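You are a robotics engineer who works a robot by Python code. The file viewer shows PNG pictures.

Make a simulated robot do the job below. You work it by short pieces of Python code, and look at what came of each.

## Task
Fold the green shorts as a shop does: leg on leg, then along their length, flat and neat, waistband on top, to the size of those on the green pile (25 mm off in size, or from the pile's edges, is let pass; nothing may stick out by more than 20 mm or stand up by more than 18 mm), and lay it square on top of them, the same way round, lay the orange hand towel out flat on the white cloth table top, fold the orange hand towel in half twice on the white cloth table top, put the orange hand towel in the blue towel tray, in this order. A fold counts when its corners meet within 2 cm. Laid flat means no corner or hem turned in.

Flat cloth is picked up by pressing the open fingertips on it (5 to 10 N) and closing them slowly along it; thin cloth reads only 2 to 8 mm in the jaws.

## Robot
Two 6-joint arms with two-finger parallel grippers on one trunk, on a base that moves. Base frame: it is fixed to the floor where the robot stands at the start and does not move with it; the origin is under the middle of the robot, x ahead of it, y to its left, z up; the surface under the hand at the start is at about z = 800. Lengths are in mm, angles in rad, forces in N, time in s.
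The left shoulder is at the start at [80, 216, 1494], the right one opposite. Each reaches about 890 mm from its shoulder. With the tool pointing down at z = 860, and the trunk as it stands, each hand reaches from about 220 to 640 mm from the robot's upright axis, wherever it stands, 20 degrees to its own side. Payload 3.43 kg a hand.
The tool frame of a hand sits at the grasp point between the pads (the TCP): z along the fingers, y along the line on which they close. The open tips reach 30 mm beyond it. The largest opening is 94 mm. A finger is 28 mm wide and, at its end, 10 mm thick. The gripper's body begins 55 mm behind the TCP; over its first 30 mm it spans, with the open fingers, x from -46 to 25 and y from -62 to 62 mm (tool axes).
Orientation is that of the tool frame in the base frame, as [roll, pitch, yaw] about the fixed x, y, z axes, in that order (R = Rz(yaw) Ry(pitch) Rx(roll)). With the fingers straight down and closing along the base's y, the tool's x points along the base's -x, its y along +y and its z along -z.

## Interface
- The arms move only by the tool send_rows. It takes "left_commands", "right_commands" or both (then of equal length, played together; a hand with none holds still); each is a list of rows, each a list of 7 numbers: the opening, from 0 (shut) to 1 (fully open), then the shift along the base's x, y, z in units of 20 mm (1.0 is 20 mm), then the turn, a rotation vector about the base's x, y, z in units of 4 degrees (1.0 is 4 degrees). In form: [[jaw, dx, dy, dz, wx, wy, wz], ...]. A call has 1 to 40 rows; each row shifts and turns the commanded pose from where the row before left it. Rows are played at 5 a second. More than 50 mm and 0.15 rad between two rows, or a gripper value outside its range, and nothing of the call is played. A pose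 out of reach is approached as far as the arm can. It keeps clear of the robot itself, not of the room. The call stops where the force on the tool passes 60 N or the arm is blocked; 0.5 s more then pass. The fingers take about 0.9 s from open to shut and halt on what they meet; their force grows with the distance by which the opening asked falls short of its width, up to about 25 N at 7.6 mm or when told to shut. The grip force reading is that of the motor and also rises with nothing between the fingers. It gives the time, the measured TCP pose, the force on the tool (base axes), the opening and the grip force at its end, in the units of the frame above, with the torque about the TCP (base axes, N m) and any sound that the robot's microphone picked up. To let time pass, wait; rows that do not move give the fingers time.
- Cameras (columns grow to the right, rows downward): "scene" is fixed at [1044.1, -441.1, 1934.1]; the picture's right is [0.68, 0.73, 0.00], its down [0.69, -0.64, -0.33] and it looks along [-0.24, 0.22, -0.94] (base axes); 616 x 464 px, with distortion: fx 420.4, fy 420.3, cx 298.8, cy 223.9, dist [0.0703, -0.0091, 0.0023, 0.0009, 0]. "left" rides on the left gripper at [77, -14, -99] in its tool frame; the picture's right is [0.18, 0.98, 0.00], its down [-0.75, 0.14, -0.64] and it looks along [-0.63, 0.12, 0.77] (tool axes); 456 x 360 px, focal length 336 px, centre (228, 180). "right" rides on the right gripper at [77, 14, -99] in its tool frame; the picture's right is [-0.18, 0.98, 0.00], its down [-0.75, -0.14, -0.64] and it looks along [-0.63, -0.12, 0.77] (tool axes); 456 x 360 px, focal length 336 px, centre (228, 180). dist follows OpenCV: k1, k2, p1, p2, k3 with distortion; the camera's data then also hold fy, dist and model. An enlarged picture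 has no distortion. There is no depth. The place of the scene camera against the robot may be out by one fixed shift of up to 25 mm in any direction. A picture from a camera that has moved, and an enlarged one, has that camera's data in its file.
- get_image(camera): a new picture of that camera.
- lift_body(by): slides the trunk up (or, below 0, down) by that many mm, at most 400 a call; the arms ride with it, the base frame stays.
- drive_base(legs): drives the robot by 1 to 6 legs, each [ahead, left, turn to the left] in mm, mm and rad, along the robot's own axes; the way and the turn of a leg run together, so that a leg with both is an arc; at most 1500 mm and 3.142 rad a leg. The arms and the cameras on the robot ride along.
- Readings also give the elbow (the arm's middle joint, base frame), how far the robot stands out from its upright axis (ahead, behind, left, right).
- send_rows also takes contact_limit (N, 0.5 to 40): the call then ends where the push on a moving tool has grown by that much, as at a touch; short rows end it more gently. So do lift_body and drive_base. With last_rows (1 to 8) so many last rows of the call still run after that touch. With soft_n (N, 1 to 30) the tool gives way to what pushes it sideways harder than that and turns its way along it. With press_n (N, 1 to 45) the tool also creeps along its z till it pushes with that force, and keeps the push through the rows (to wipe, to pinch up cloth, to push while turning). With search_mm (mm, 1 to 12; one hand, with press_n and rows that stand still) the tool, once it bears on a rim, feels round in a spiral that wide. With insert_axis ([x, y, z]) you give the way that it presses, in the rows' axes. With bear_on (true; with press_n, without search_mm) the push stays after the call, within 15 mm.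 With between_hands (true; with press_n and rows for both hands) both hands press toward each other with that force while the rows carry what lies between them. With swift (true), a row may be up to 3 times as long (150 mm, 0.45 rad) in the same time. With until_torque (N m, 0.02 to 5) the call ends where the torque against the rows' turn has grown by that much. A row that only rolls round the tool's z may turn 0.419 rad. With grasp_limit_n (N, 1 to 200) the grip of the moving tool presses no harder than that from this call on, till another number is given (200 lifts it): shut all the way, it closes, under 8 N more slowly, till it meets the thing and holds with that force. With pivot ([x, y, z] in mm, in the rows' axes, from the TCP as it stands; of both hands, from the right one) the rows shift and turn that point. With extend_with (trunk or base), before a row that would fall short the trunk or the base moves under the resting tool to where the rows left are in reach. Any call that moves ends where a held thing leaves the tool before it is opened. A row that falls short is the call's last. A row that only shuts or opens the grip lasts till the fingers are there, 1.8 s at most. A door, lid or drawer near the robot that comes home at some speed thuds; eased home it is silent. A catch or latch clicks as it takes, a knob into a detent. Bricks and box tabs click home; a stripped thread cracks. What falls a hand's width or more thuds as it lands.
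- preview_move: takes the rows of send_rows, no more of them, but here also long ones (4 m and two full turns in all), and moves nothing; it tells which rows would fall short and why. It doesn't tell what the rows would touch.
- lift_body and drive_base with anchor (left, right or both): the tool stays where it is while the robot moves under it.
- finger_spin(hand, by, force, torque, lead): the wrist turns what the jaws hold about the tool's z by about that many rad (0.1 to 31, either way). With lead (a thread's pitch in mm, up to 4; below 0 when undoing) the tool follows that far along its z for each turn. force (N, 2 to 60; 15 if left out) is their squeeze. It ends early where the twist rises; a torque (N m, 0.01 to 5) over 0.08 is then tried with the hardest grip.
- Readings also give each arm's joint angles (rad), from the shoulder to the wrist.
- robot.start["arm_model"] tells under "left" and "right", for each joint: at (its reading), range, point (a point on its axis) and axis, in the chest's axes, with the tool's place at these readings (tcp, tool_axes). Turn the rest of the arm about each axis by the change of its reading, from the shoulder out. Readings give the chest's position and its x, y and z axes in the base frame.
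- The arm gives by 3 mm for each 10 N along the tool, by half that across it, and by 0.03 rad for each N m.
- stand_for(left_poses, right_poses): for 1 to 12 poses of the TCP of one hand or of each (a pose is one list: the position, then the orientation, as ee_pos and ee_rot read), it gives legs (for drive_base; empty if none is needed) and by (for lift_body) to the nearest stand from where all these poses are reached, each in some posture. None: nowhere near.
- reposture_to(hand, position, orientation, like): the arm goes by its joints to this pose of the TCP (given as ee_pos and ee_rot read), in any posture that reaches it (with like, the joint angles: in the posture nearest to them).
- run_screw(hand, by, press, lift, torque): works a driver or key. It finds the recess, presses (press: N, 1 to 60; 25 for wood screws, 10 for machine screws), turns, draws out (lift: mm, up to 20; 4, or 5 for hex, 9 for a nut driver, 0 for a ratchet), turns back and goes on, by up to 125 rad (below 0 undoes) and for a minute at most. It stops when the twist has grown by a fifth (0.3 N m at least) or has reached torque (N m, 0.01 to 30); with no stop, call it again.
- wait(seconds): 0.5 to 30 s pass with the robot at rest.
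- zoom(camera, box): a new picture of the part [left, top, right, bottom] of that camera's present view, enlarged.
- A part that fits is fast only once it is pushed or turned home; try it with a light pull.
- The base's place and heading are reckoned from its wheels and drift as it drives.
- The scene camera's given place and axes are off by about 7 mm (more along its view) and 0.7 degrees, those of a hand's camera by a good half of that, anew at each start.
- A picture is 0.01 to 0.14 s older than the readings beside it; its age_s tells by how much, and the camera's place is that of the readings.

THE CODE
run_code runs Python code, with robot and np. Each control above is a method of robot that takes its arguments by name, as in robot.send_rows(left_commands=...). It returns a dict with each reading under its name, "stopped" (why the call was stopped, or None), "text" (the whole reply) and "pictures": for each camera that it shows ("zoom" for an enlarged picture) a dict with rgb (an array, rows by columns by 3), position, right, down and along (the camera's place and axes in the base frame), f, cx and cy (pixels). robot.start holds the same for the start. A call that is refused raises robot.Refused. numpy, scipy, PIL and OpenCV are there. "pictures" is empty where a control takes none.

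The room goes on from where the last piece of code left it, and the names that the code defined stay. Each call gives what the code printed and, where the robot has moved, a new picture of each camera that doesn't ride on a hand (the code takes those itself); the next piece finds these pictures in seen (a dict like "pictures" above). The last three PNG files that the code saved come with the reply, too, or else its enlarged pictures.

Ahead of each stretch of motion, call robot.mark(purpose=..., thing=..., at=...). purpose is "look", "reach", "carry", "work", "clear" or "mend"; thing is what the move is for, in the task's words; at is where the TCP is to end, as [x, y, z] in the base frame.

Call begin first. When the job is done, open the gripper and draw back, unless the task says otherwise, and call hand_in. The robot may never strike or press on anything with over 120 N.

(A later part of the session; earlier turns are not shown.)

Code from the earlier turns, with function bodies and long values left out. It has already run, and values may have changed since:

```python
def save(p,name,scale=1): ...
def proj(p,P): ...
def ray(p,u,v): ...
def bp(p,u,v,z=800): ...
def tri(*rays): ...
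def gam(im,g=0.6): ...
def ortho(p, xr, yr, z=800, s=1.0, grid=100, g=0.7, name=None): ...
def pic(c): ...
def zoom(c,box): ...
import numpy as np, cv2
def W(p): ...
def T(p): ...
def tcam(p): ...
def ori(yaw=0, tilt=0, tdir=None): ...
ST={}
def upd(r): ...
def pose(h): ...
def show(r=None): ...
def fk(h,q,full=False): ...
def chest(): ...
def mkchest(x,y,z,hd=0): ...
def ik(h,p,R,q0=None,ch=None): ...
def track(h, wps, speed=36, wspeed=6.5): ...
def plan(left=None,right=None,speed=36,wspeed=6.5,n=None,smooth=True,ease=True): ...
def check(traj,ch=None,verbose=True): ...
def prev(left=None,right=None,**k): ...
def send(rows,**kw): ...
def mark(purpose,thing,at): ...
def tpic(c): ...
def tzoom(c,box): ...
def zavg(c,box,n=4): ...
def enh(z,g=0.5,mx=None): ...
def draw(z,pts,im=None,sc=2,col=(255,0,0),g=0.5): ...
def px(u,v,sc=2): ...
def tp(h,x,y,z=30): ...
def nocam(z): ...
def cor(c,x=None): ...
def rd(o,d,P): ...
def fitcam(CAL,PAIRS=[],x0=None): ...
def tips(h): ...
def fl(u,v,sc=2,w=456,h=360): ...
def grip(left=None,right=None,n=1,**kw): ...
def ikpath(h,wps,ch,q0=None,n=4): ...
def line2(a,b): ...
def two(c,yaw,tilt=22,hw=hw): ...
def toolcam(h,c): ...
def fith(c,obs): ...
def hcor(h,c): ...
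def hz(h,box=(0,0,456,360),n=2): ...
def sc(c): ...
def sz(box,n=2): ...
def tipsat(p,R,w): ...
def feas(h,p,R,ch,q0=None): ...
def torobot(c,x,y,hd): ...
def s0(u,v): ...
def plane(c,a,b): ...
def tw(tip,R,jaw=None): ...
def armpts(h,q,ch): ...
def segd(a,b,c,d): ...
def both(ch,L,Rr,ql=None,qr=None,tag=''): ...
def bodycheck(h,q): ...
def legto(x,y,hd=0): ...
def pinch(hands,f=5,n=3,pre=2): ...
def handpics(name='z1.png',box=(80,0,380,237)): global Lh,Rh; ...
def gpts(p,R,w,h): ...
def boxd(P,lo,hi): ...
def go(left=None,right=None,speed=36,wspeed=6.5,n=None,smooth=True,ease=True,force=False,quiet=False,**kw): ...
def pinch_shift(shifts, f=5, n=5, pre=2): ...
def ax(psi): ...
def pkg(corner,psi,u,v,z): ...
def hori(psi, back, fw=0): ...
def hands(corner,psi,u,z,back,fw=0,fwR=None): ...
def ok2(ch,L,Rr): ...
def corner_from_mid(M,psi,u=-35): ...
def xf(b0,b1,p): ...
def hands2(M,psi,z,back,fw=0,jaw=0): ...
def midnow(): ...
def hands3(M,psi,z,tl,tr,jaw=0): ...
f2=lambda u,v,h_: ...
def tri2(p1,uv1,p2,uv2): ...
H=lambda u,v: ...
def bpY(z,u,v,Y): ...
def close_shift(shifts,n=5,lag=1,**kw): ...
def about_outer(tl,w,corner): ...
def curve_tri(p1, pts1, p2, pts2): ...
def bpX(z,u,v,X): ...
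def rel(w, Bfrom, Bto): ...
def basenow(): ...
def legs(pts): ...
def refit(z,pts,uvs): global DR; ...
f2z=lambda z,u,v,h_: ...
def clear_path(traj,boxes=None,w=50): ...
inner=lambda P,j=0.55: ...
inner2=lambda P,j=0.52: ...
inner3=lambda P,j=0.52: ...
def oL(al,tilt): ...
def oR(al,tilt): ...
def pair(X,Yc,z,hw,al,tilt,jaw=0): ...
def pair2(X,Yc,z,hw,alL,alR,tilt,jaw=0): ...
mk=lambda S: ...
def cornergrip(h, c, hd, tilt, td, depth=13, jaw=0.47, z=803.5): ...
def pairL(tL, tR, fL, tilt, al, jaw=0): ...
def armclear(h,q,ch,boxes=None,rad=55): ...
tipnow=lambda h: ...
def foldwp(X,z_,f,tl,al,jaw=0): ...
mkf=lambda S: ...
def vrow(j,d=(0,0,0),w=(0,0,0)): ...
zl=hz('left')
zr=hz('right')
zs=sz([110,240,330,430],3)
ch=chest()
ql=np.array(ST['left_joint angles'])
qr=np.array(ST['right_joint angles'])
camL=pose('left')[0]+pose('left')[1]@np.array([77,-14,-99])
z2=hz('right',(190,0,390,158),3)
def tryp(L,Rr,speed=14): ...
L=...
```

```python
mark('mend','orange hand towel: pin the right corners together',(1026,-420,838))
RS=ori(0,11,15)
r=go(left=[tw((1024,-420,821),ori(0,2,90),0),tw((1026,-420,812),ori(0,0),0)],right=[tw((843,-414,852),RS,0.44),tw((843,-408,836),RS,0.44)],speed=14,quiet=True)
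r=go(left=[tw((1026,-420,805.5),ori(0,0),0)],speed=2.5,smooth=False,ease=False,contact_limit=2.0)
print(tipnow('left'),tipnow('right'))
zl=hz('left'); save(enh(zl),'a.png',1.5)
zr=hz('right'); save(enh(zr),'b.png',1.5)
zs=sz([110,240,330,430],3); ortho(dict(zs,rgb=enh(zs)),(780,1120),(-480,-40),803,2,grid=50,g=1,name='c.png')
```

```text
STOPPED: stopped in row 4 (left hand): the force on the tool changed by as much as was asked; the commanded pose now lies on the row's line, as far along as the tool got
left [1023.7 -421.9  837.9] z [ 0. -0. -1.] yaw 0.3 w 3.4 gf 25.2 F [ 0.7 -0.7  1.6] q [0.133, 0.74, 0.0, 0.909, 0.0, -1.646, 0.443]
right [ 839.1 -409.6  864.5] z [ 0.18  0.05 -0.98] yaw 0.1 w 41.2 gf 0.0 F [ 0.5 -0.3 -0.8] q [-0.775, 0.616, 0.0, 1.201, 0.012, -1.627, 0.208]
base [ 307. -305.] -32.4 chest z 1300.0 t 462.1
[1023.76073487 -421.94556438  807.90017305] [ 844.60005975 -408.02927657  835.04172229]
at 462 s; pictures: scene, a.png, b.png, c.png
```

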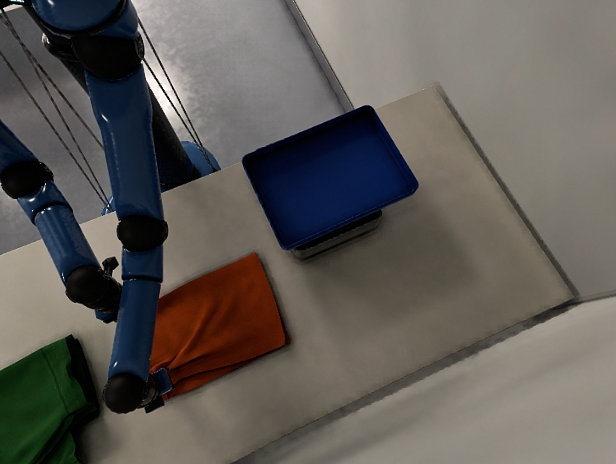

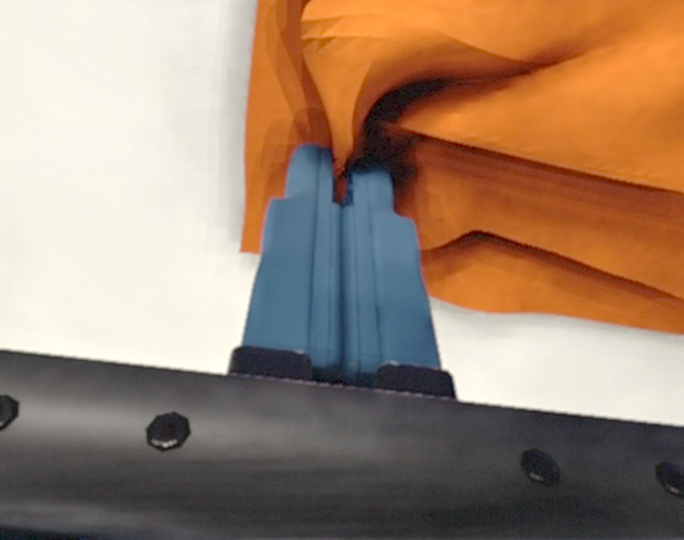

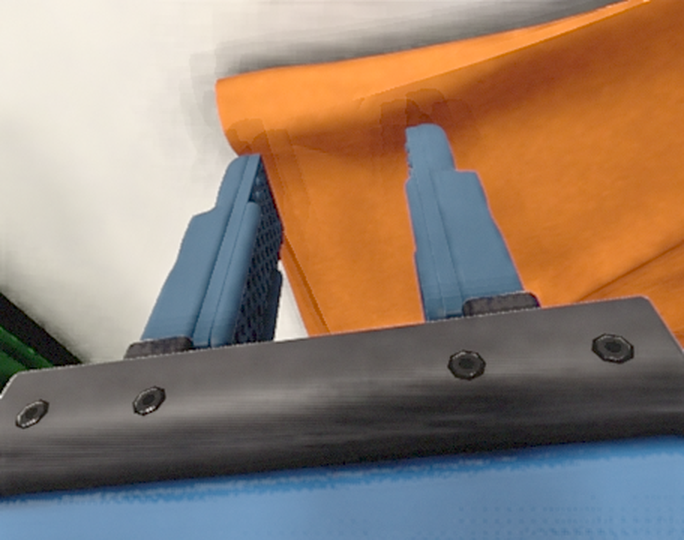

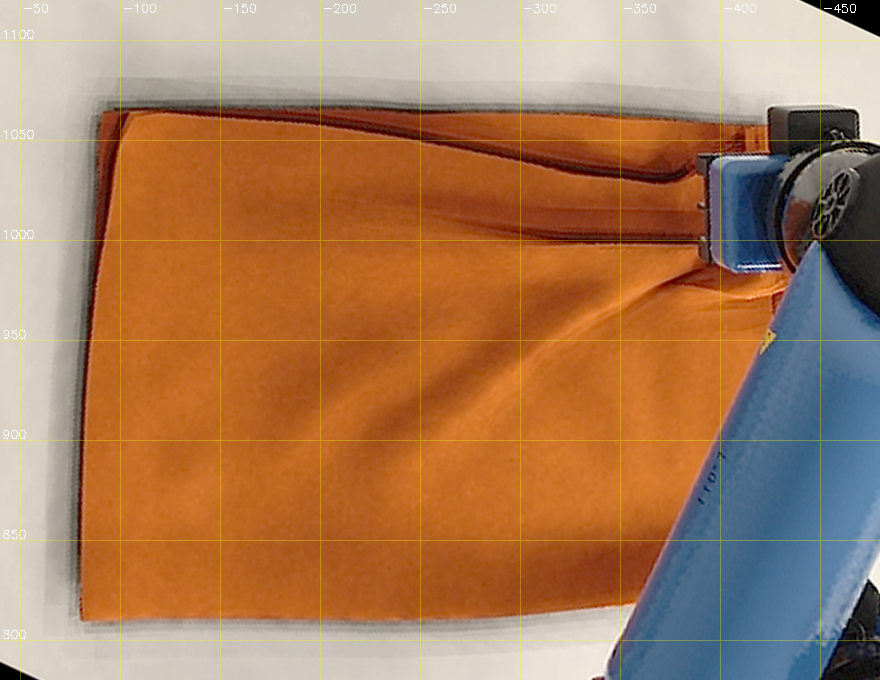

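```python
print('bottom corner',bp(zl,241/1.5,251/1.5,802))
for h in (804,812,820,828):
    print(h,'roll end now',bp(zr,217/1.5,80/1.5,h).round(1),'before',bp(z2,80/2,8/2,h).round(1),' crease start now',bp(zr,420/1.5,78/1.5,h).round(1),'before',bp(z2,510/2,48/2,h).round(1))
z3=hz('right',(120,10,340,184),3); save(enh(z3),'a.png',2)
ortho(dict(zr,rgb=enh(zr)),(780,950),(-480,-300),815,4,grid=20,g=1,name='b.png')
```

```text
bottom corner [1053.12411564 -442.57226638  802.        ]
804 roll end now [ 822.7 -440.   804. ] before [ 821.5 -440.4  804. ]  crease start now [ 836.4 -377.3  804. ] before [ 836.9 -392.5  804. ]
812 roll end now [ 818.7 -437.8  812. ] before [ 817.8 -440.1  812. ]  crease start now [ 831.7 -378.5  812. ] before [ 832.5 -394.3  812. ]
820 roll end now [ 814.6 -435.6  820. ] before [ 814.1 -439.7  820. ]  crease start now [ 826.9 -379.7  820. ] before [ 828.  -396.1  820. ]
828 roll end now [ 810.6 -433.4  828. ] before [ 810.3 -439.3  828. ]  crease start now [ 822.1 -380.9  828. ] before [ 823.6 -397.9  828. ]
at 462 s; pictures: a.png, b.png
```

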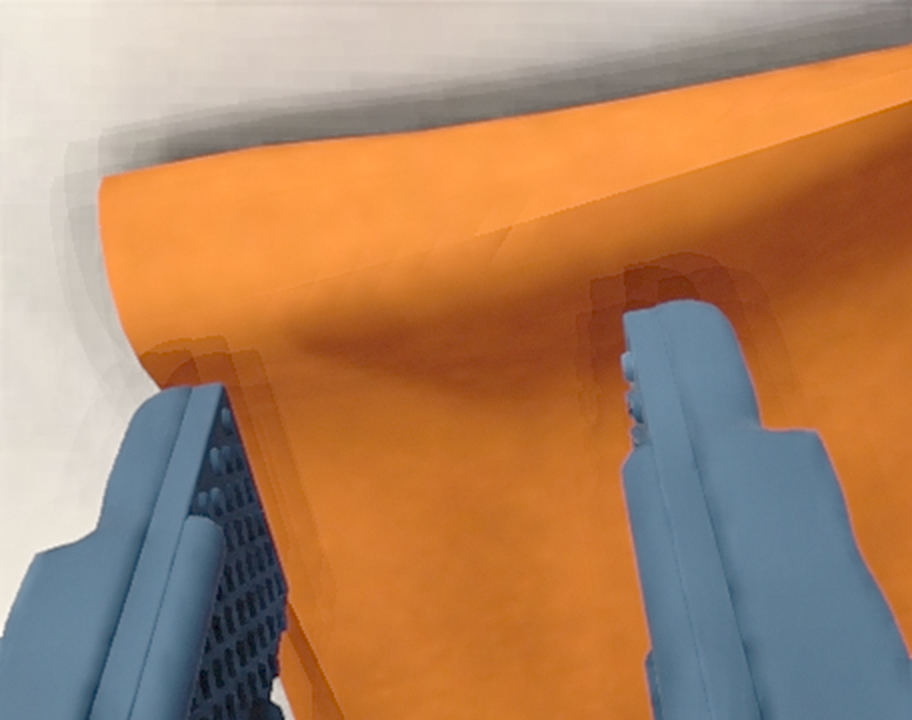

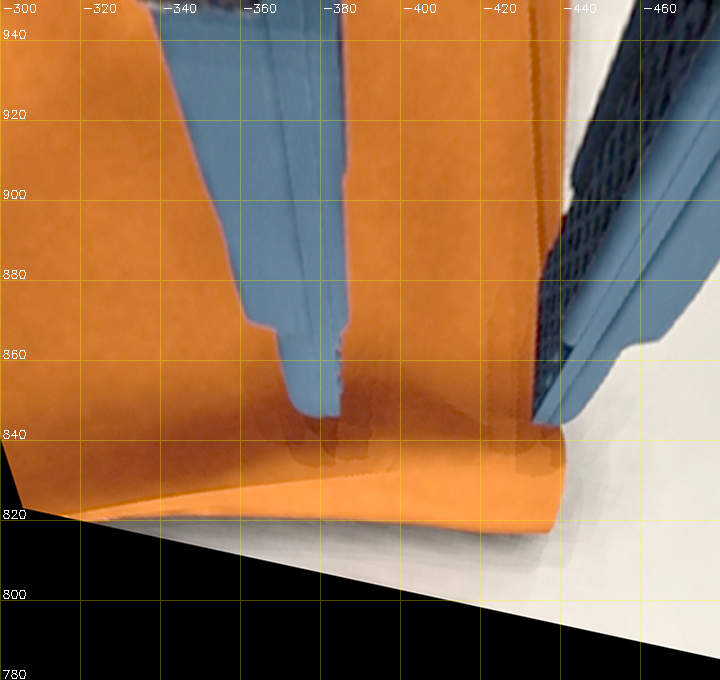

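```python
mark('work','orange hand towel: stroke the fold flat',(813,-406,841))
r=go(right=[tw((849,-406,822),RS,0.44),tw((846,-405,818),RS,0.44),tw((836,-405,816.5),RS,0.44),tw((826,-405,813.5),RS,0.44),tw((818,-405,811.5),RS,0.44)],speed=6)
print(tipnow('left'),tipnow('right'))
zl=hz('left'); save(enh(zl),'a.png',1.5)
zr=hz('right'); save(enh(zr),'b.png',1.5)
zs=sz([110,240,330,430],3); ortho(dict(zs,rgb=enh(zs)),(780,1120),(-480,-40),803,2,grid=50,g=1,name='c.png')
```

```text
left [1023.7 -422.   838.2] z [ 0. -0. -1.] yaw 0.3 w 3.4 gf 25.4 F [ 0.2 -0.   2.2] q [0.133, 0.74, 0.0, 0.909, 0.0, -1.646, 0.443]
right [ 810.1 -405.7  842.3] z [ 0.18  0.05 -0.98] yaw 0.1 w 41.2 gf 0.1 F [-0.4 -0.9  0.4] q [-0.792, 0.52, 0.0, 1.292, 0.009, -1.621, 0.223]
base [ 307. -305.] -32.4 chest z 1300.0 t 464.4
[1023.82271291 -422.04016602  808.20027805] [ 815.553395   -404.18245039  812.84414692]
at 464 s; pictures: scene, a.png, b.png, c.png
```

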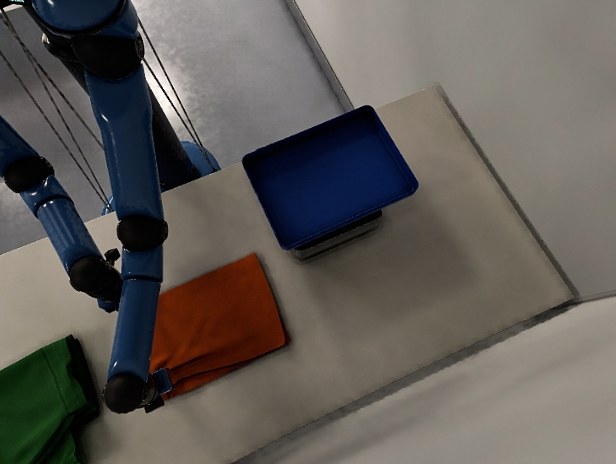

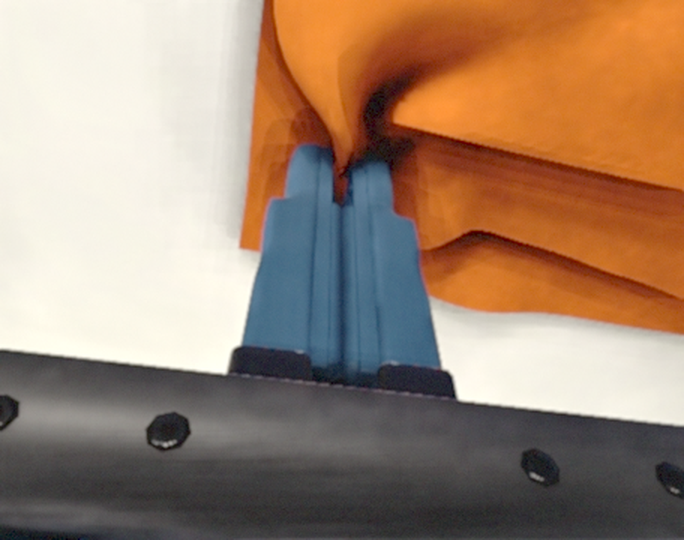

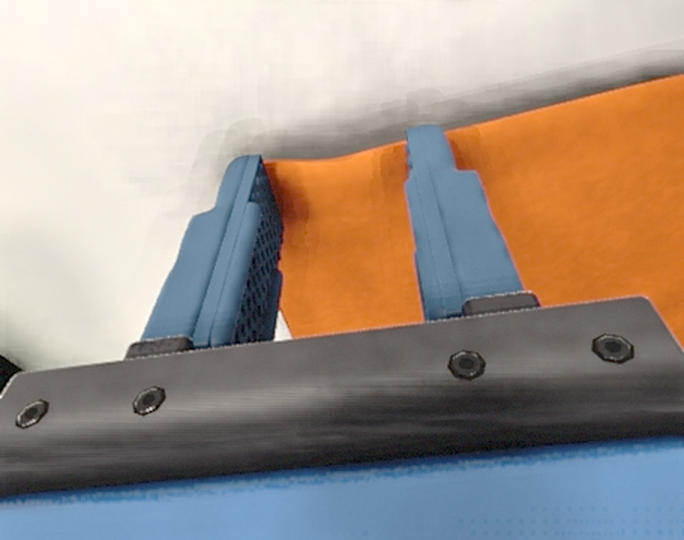

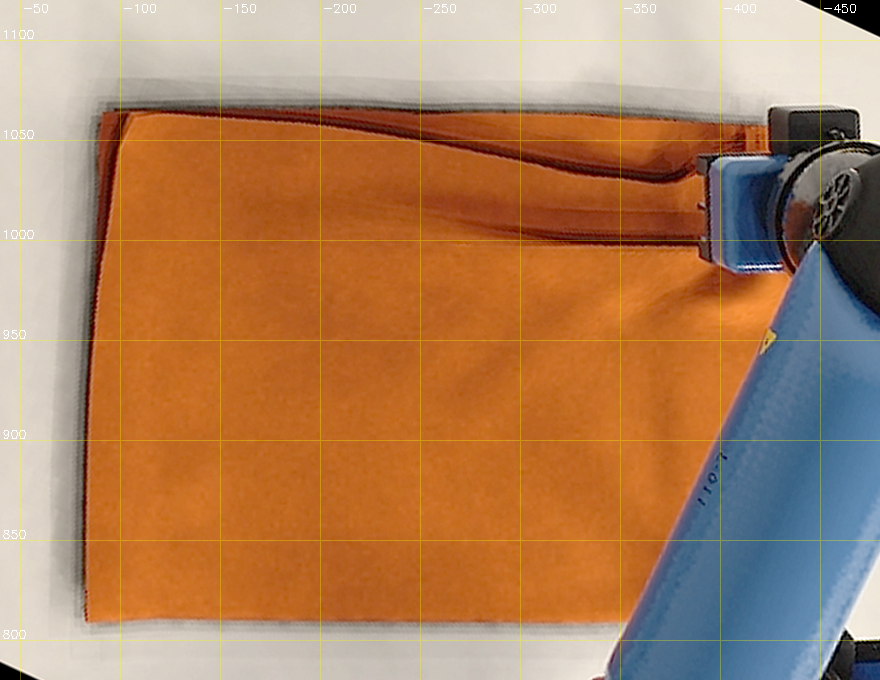

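```python
mark('mend','orange hand towel: shake out the pleat in the far hem',(1020,-413,875))
pr=tipnow('right')
L=[tw((1025,-418,822),ori(-3,2,0),0),tw((1023,-412,846),ori(-9,7,0),0)]
Rr=[tw(pr+[0,0,-2.0],RS,0.44),tw(pr+[0,0,-2.2],RS,0.44)]
r=go(left=L,right=Rr,speed=12)
zl=hz('left'); save(enh(zl),'a.png',1.5)
zs=sz([110,240,330,430],3); ortho(dict(zs,rgb=enh(zs)),(780,1120),(-480,-40),803,2,grid=50,g=1,name='c.png')
```

```text
left [1020.4 -411.7  876.4] z [ 0.12  0.01 -0.99] yaw -9.0 w 3.4 gf 24.9 F [-0.3  0.1 -0.3] q [0.124, 0.641, 0.0, 1.204, -0.058, -1.74, 0.278]
right [ 810.8 -405.8  838.3] z [ 0.19  0.05 -0.98] yaw 0.6 w 41.2 gf 0.0 F [ 0.1 -0.2 -1.9] q [-0.792, 0.52, 0.0, 1.285, 0.007, -1.611, 0.216]
base [ 307. -305.] -32.4 chest z 1300.0 t 465.7
at 466 s; pictures: scene, a.png, c.png
```

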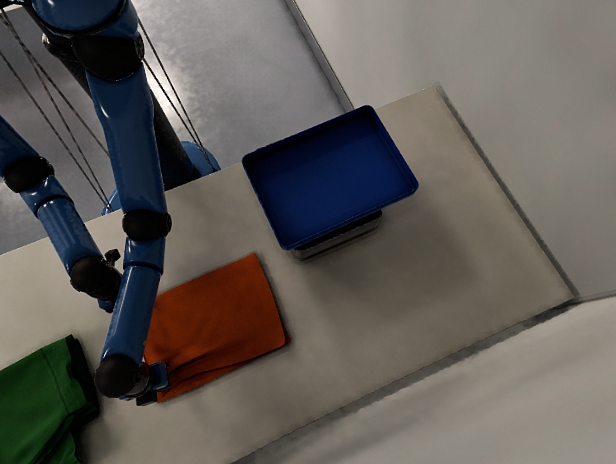

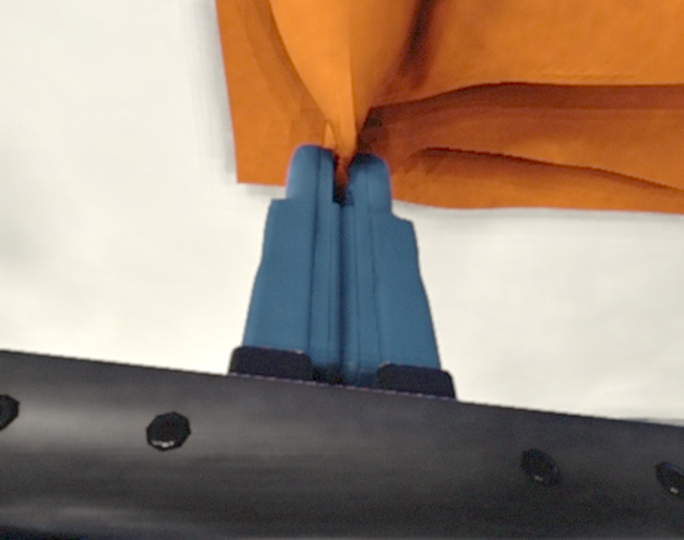

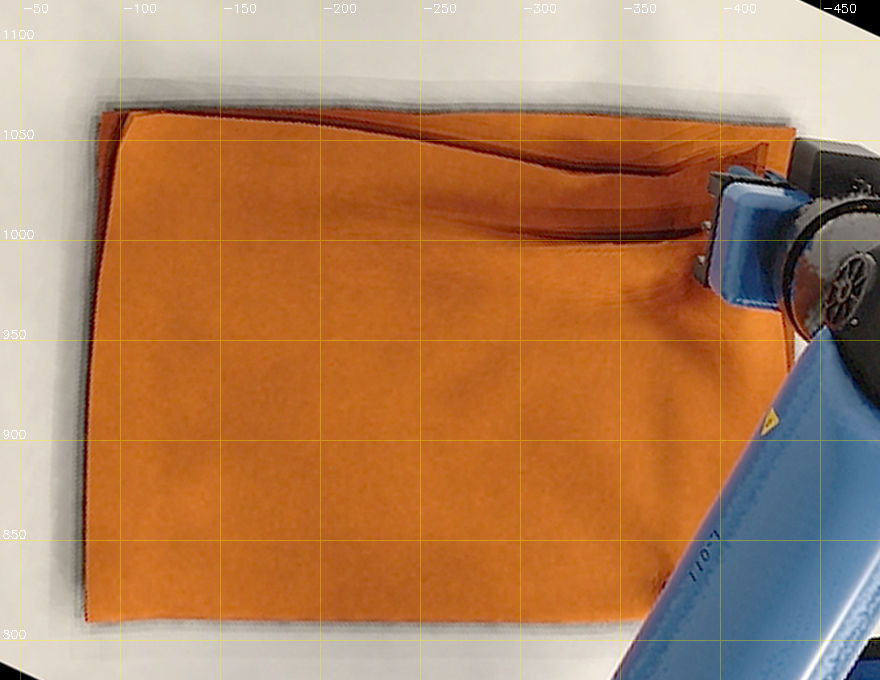

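```python
mark('mend','orange hand towel: shake out the pleat in the far hem',(1008,-403,917))
r=go(left=[tw((1020,-408,868),ori(-12,8,0),0),tw((1013,-402,888),ori(-14,10,0),0)],speed=14)
zl=hz('left'); save(enh(zl),'a.png',1.5)
zs=sz([110,240,330,430],3); ortho(dict(zs,rgb=enh(zs)),(780,1120),(-480,-40),803,2,grid=50,g=1,name='c.png')
```

```text
left [1007.7 -400.9  918.3] z [ 0.18 -0.   -0.98] yaw -13.8 w 3.4 gf 25.2 F [ 0.  -0.4 -1.1] q [0.126, 0.586, 0.0, 1.424, -0.077, -1.85, 0.175]
right [ 810.8 -405.8  838.3] z [ 0.19  0.05 -0.98] yaw 0.6 w 41.2 gf 0.1 F [0.4 0.3 1. ] q [-0.792, 0.52, 0.0, 1.285, 0.007, -1.609, 0.216]
base [ 307. -305.] -32.4 chest z 1300.0 t 467.0
at 467 s; pictures: scene, a.png, c.png
```

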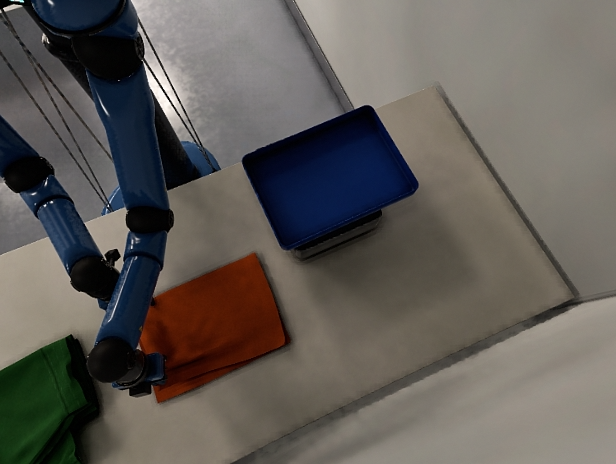

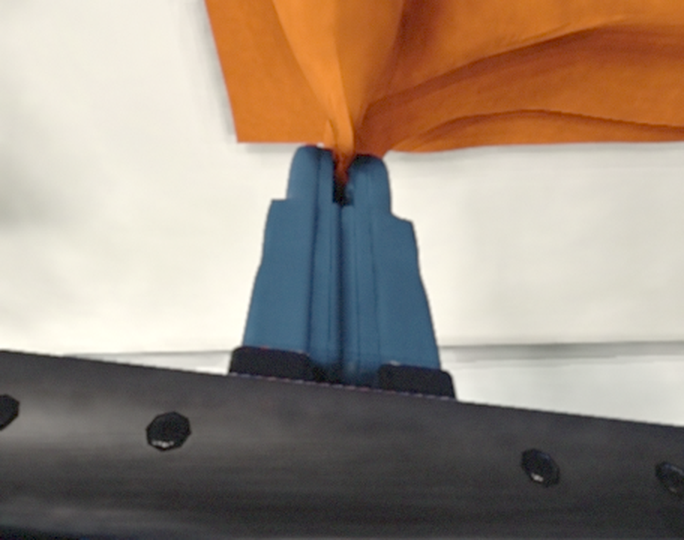

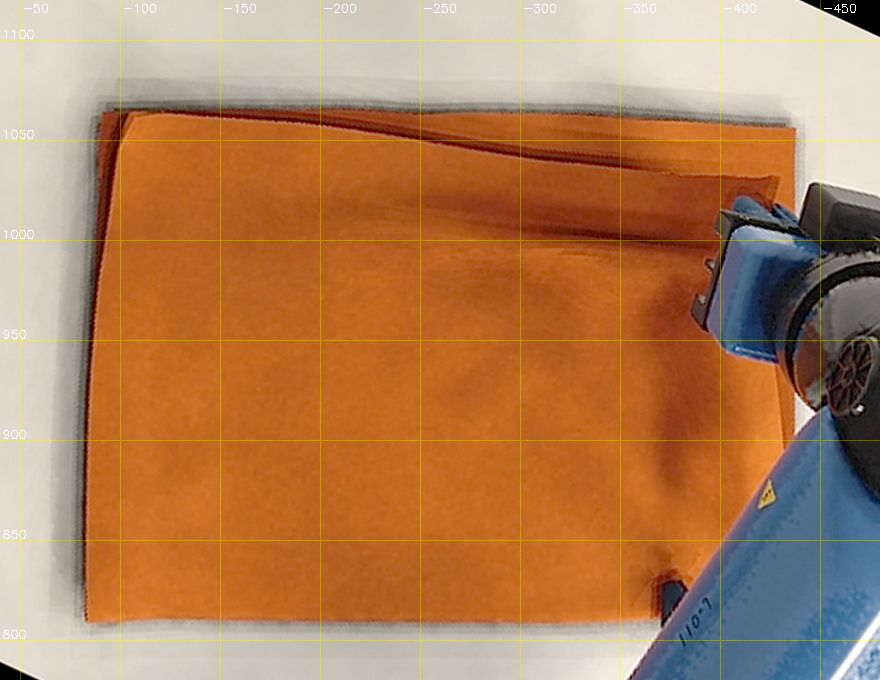

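```python
mark('work','orange hand towel: lay the top corner on the lower one',(1026,-419,843))
r=go(left=[tw((1021,-410,868),ori(-14,10,0),0),tw((1026,-416,846),ori(-14,10,0),0),tw((1029,-419,824),ori(-13,8,0),0),tw((1029,-419,813),ori(-10,5,0),0)],speed=12)
print(tipnow('left'))
zl=hz('left'); save(enh(zl),'a.png',1.5)
zs=sz([110,240,330,430],3); ortho(dict(zs,rgb=enh(zs)),(780,1120),(-480,-40),803,2,grid=50,g=1,name='c.png')
```

```text
left [1028.2 -417.9  841.2] z [ 0.08 -0.   -1.  ] yaw -10.3 w 3.4 gf 25.0 F [0.1 0.6 2.6] q [0.126, 0.682, 0.0, 1.021, -0.037, -1.627, 0.262]
right [ 810.8 -405.7  838.1] z [ 0.19  0.05 -0.98] yaw 0.6 w 41.2 gf 0.1 F [ 0.2  0.2 -0.7] q [-0.792, 0.52, 0.0, 1.283, 0.007, -1.609, 0.216]
base [ 307. -305.] -32.4 chest z 1300.0 t 469.4
[1030.79002526 -417.98037677  811.30853937]
at 469 s; pictures: scene, a.png, c.png
```

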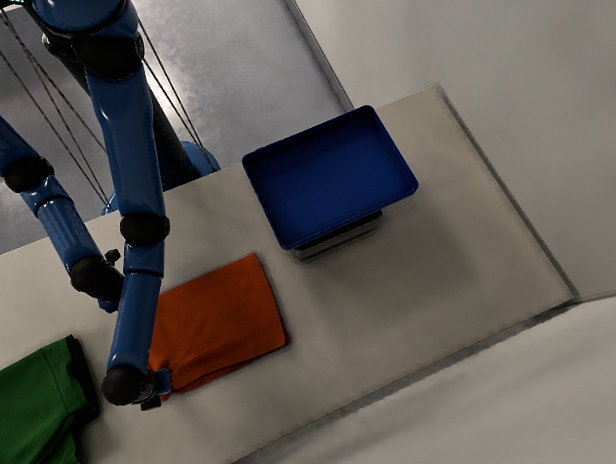

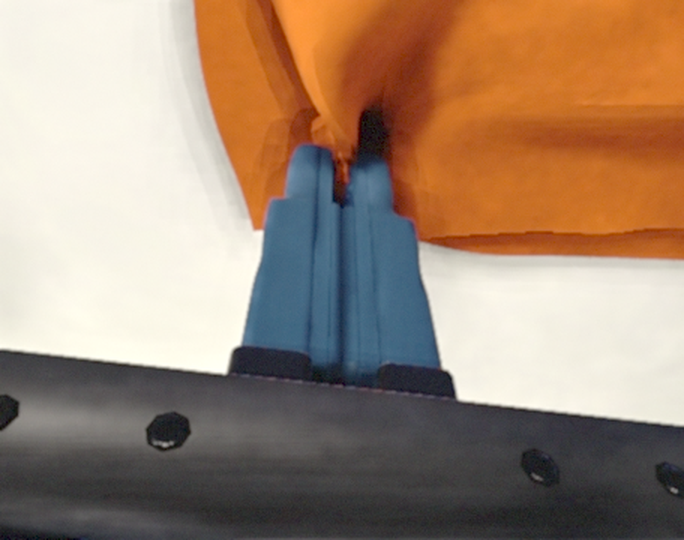

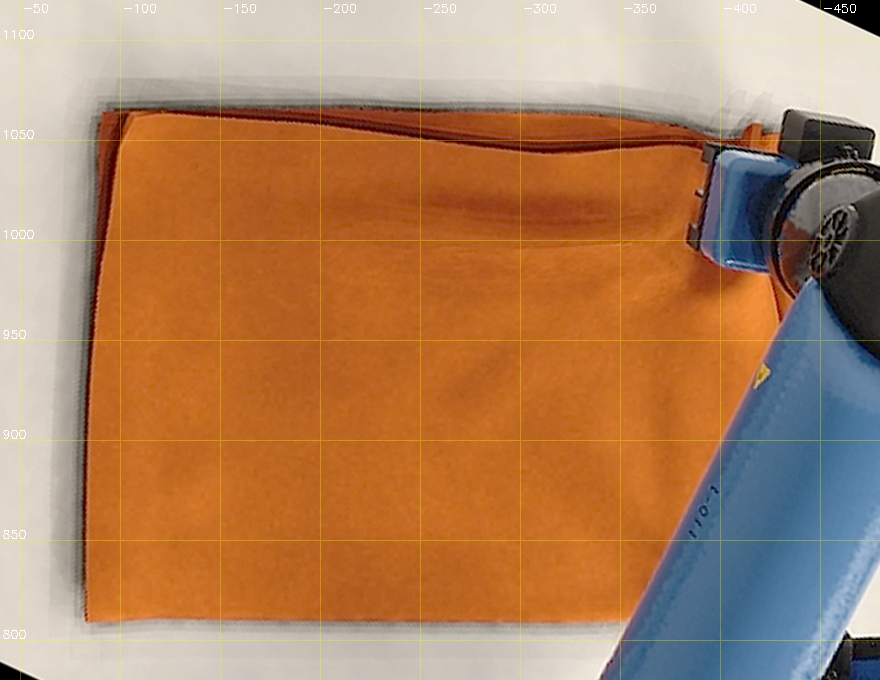

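```python
mark('clear','orange hand towel',(1036,-428,885))
R0=ori(-10,5,0)
r=go(left=[tw((1030,-421,813),R0,0.12),tw((1030,-426,816),R0,0.26),tw((1032,-428,830),ori(-6,3,0),0.36),tw((1038,-428,856),ori(0,0),0.45)],
     right=[tw(tipnow('right')+[0,0,3],RS,0.44),tw(tipnow('right')+[1,-2,12],RS,0.44),tw((826,-418,840),RS,0.46),tw((838,-432,862),ori(0,12,20),0.47)],speed=10)
upd(robot.wait(seconds=1.0))
zl=hz('left'); save(enh(zl),'a.png',1.5)
zr=hz('right'); save(enh(zr),'b.png',1.5)
zs=sz([110,240,330,430],3); ortho(dict(zs,rgb=enh(zs)),(780,1120),(-480,-40),803,2,grid=50,g=1,name='c.png')
```

```text
left [1036.5 -431.5  886.7] z [ 0.  0. -1.] yaw 0.1 w 41.5 gf 0.2 F [-0.3 -0.1  0.1] q [0.124, 0.806, 0.0, 0.932, -0.005, -1.738, 0.447]
right [ 835.2 -434.7  889.5] z [ 0.19  0.07 -0.98] yaw 0.5 w 44.2 gf 0.1 F [0.4 0.3 0.9] q [-0.724, 0.592, 0.0, 1.323, 0.042, -1.709, 0.161]
base [ 307. -305.] -32.4 chest z 1300.0 t 471.7
at 473 s; pictures: scene, a.png, b.png, c.png
```

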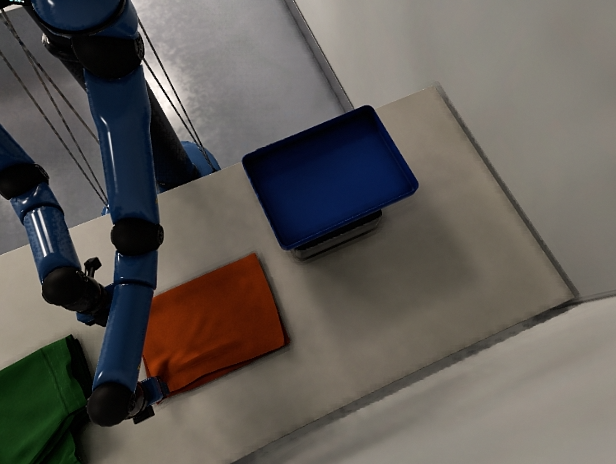

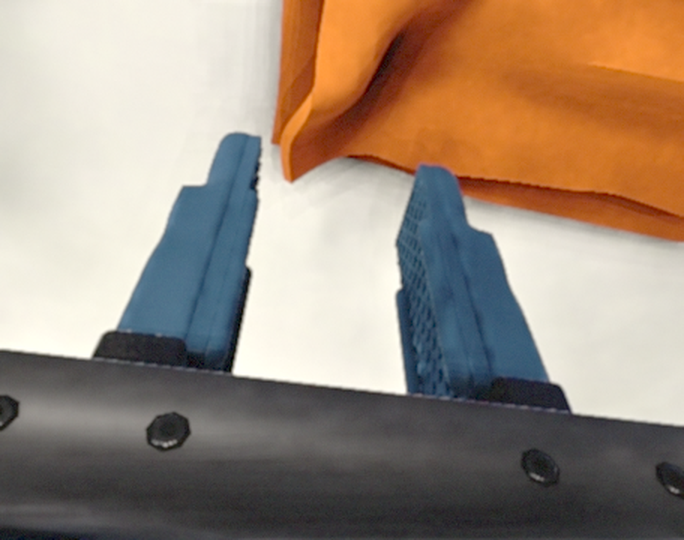

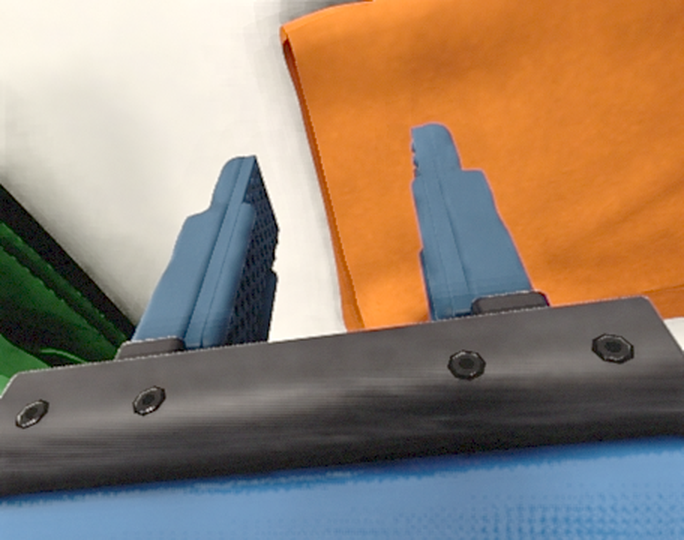

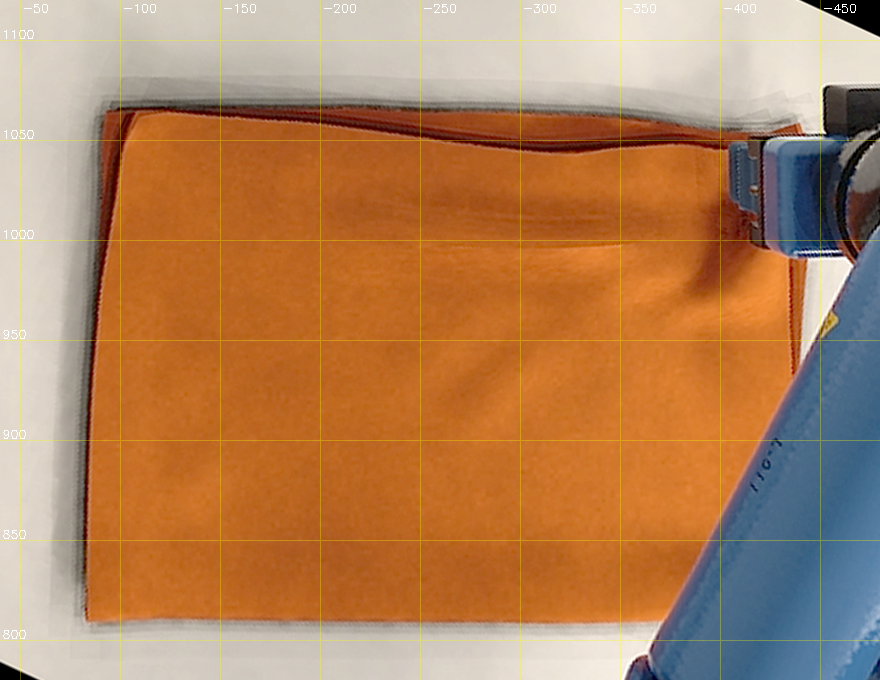

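```python
z1=hz('left',(150,0,330,142),3); save(enh(z1),'a.png',2)
z4=sz([255,310,305,360],4); save(enh(z4),'b.png',1.5)
z5=sz([140,355,210,415],4); save(enh(z5),'c.png',1.5)
print('BR',bp(zl,273/1.5,143/1.5,802).round(1))
for h in (806,812,820): print('TR',h,bp(zl,291/1.5,182/1.5,h).round(1))
print(z4['rgb'].shape,z5['rgb'].shape)
```

```text
BR [1051.1 -447.7  802. ]
TR 806 [1063.9 -439.1  806. ]
TR 812 [1060.4 -439.1  812. ]
TR 820 [1055.7 -439.1  820. ]
(462, 616, 3) (462, 616, 3)
at 473 s; pictures: a.png, b.png, c.png
```

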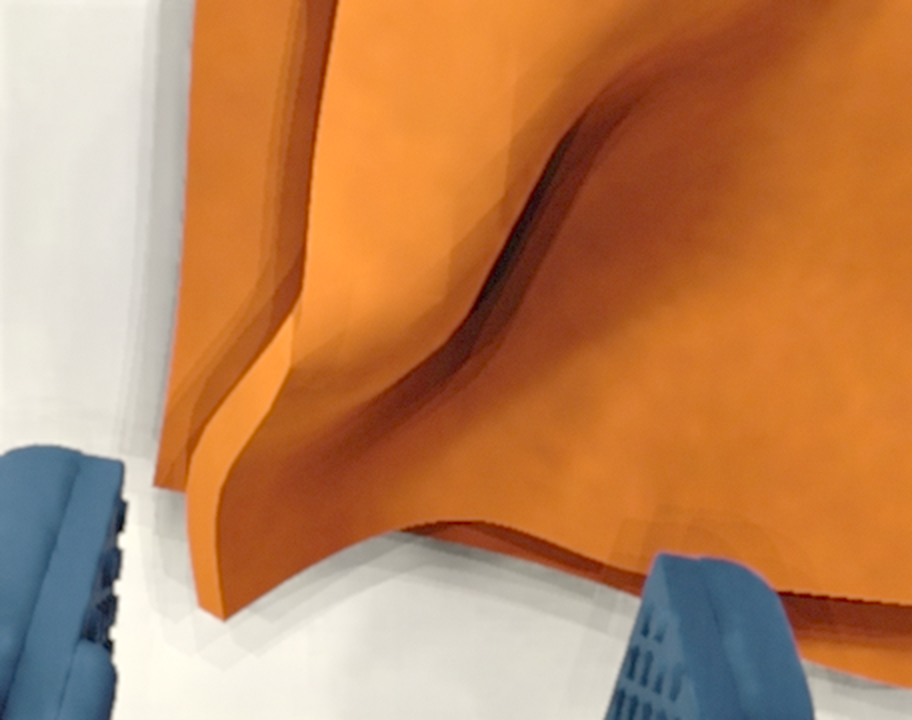

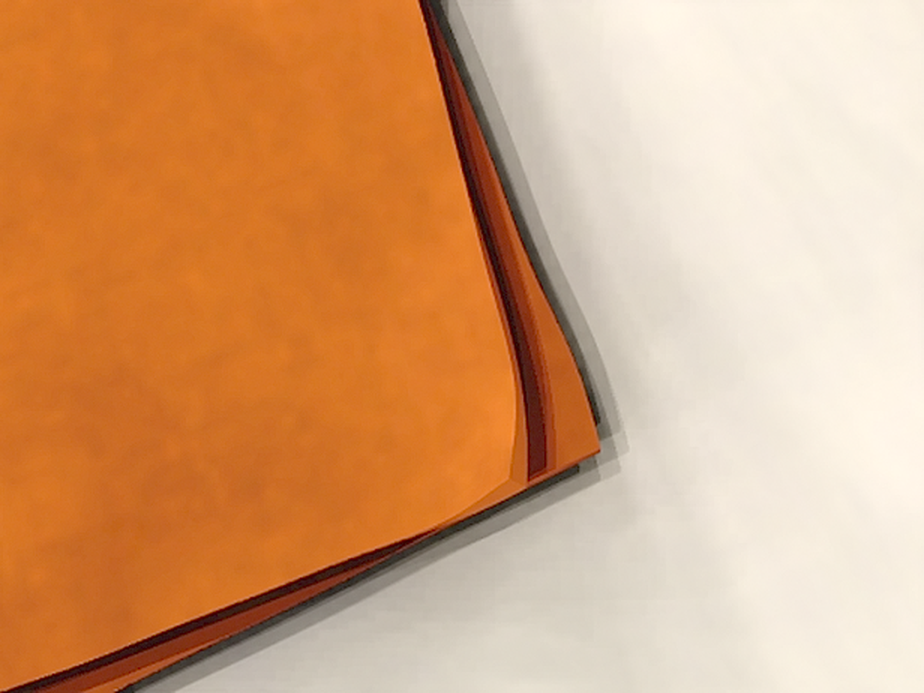

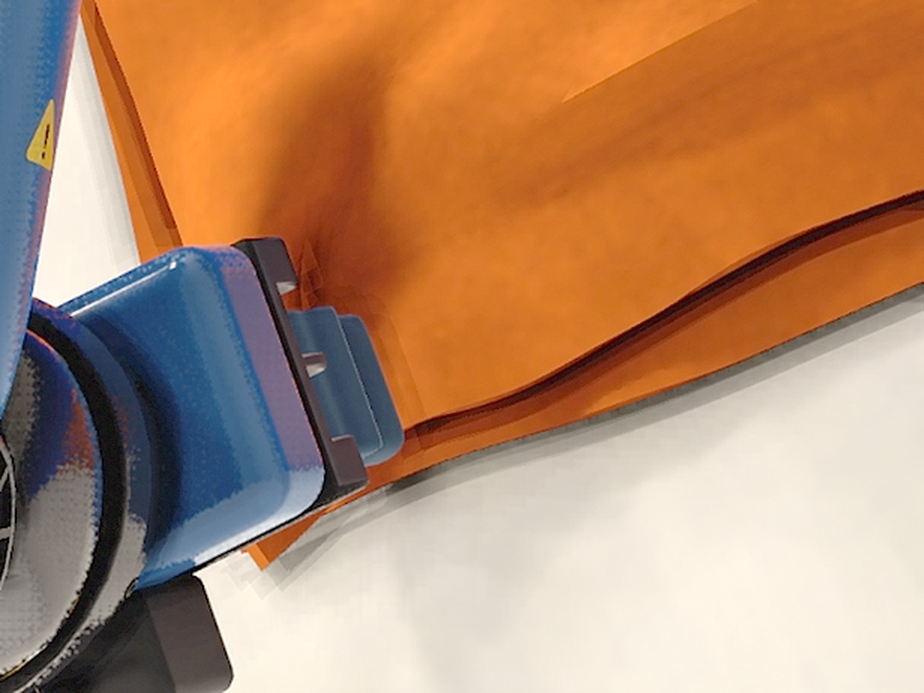

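```python
for h in (808,816,824,832):
    print(h,'ridge end hand',bp(z1,224/2,620/2,h).round(1),'scene',(bp(z5,263/1.5,570/1.5,h)+[-3.5,-6.4,0]).round(1),' corner',bp(z1,198/2,605/2,h).round(1))
print('BR',bp(z1,155/2,486/2,802).round(1))
print('BL',bp(z4,600/1.5,452/1.5,802).round(1))
for h in (806,812,818): print('TL',h,bp(z4,515/1.5,478/1.5,h).round(1),bp(z4,528/1.5,483/1.5,h).round(1))
z6=sz([270,325,300,355],4); save(enh(z6),'b.png',1.5)
```

```text
808 ridge end hand [1063.4 -438.9  808. ] scene [1056.3 -444.   808. ]  corner [1062. -442.  808.]
816 ridge end hand [1058.7 -438.9  816. ] scene [1056.9 -441.5  816. ]  corner [1057.3 -441.9  816. ]
824 ridge end hand [1053.9 -438.9  824. ] scene [1057.4 -439.   824. ]  corner [1052.7 -441.7  824. ]
832 ridge end hand [1049.2 -438.9  832. ] scene [1058.  -436.6  832. ]  corner [1048.  -441.6  832. ]
BR [1051.6 -448.4  802. ]
BL [1065.3  -92.9  802. ]
TL 806 [1063.2 -108.7  806. ] [1065.  -106.9  806. ]
TL 812 [1063.6 -108.6  812. ] [1065.4 -106.9  812. ]
TL 818 [1064.  -108.5  818. ] [1065.7 -106.8  818. ]
at 473 s; pictures: b.png
```

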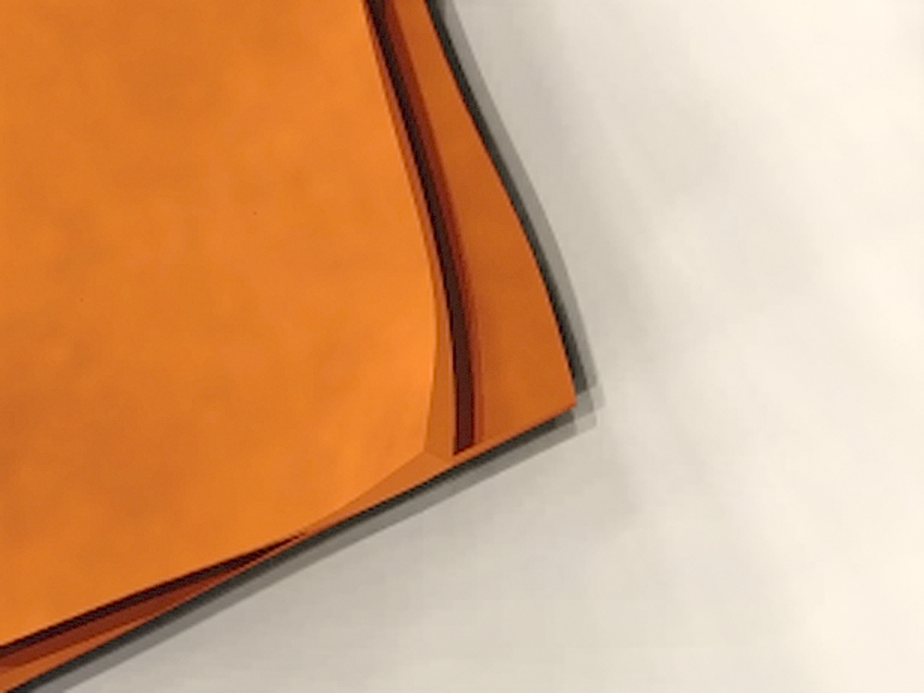

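```python
mark('work','orange hand towel: stroke the corner flat',(1033,-460,838))
R0=ori(0,0)
L=[tw((1033,-426,822),R0,0.45),tw((1033,-428,813),R0,0.45),tw((1033,-446,812),R0,0.45),tw((1033,-458,811),R0,0.45)]
Rr=[tw((836,-440,862),ori(0,12,22),0.47),tw((836,-444,862),ori(0,13,25),0.47)]
try:
    r=go(left=L,right=Rr,speed=9)
    r=go(left=[tw((1033,-459,804.5),R0,0.45)],speed=3,smooth=False,ease=False,contact_limit=4.0)
except RuntimeError as e: print(e)
print(tipnow('left'))
zl=hz('left'); save(enh(zl),'a.png',1.5)
```

```text
left [1032.8 -455.   840.9] z [-0. -0. -1.] yaw -0.1 w 41.7 gf 0.0 F [ 0.5  1.  -0.5] q [0.089, 0.857, 0.0, 0.696, 0.003, -1.553, 0.483]
right [ 827.2 -447.   895.6] z [ 0.2   0.09 -0.97] yaw 0.5 w 44.2 gf 0.0 F [ 0.6  0.1 -0.3] q [-0.696, 0.564, 0.0, 1.384, 0.068, -1.731, 0.141]
base [ 307. -305.] -32.4 chest z 1300.0 t 475.1
STOPPED: stopped in row 3 (left hand): the force on the tool changed by as much as was asked; the commanded pose now lies on the row's line, as far along as the tool got
left [1034.8 -459.1  837.5] z [-0.  0. -1.] yaw 0.3 w 41.9 gf 0.4 F [1.2 0.9 2.9] q [0.082, 0.876, 0.0, 0.646, 0.0, -1.524, 0.497]
right [ 826.8 -447.   895.8] z [ 0.2   0.09 -0.97] yaw 0.5 w 44.2 gf 0.0 F [-0.3  0.1  0.8] q [-0.696, 0.564, 0.0, 1.384, 0.066, -1.731, 0.141]
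base [ 307. -305.] -32.4 chest z 1300.0 t 476.6
[1034.63162064 -459.09145875  807.50024527]
at 477 s; pictures: scene, a.png
```

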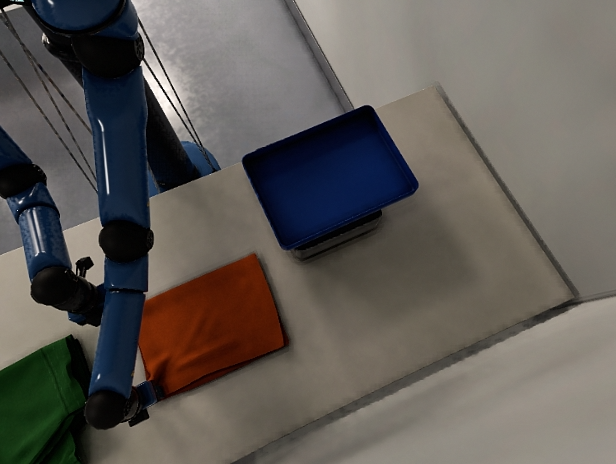

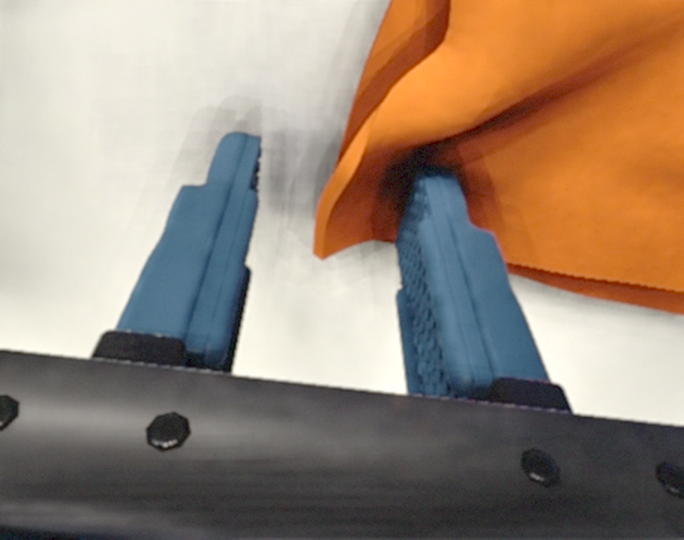

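```python
zs=sz([110,240,330,430],3); ortho(dict(zs,rgb=enh(zs)),(780,1120),(-490,-40),803,2,grid=50,g=1,name='c.png')
z1=hz('left',(180,0,420,190),3); save(enh(z1),'a.png',2)
zr=hz('right'); ortho(dict(zr,rgb=enh(zr)),(780,1100),(-500,-250),804,2.5,grid=50,g=1,name='b.png')
for h in (808,816,824): print(h,bp(zl,320/1.5,259/1.5,h).round(1))
print('bottom edge',bp(zl,390/1.5,3/1.5,802).round(1),bp(zl,345/1.5,140/1.5,802).round(1))
```

```text
808 [1056.9 -455.8  808. ]
816 [1050.5 -456.6  816. ]
824 [1044.2 -457.4  824. ]
bottom edge [ 984.7 -452.   802. ] [1019.6 -455.5  802. ]
at 477 s; pictures: c.png, a.png, b.png
```

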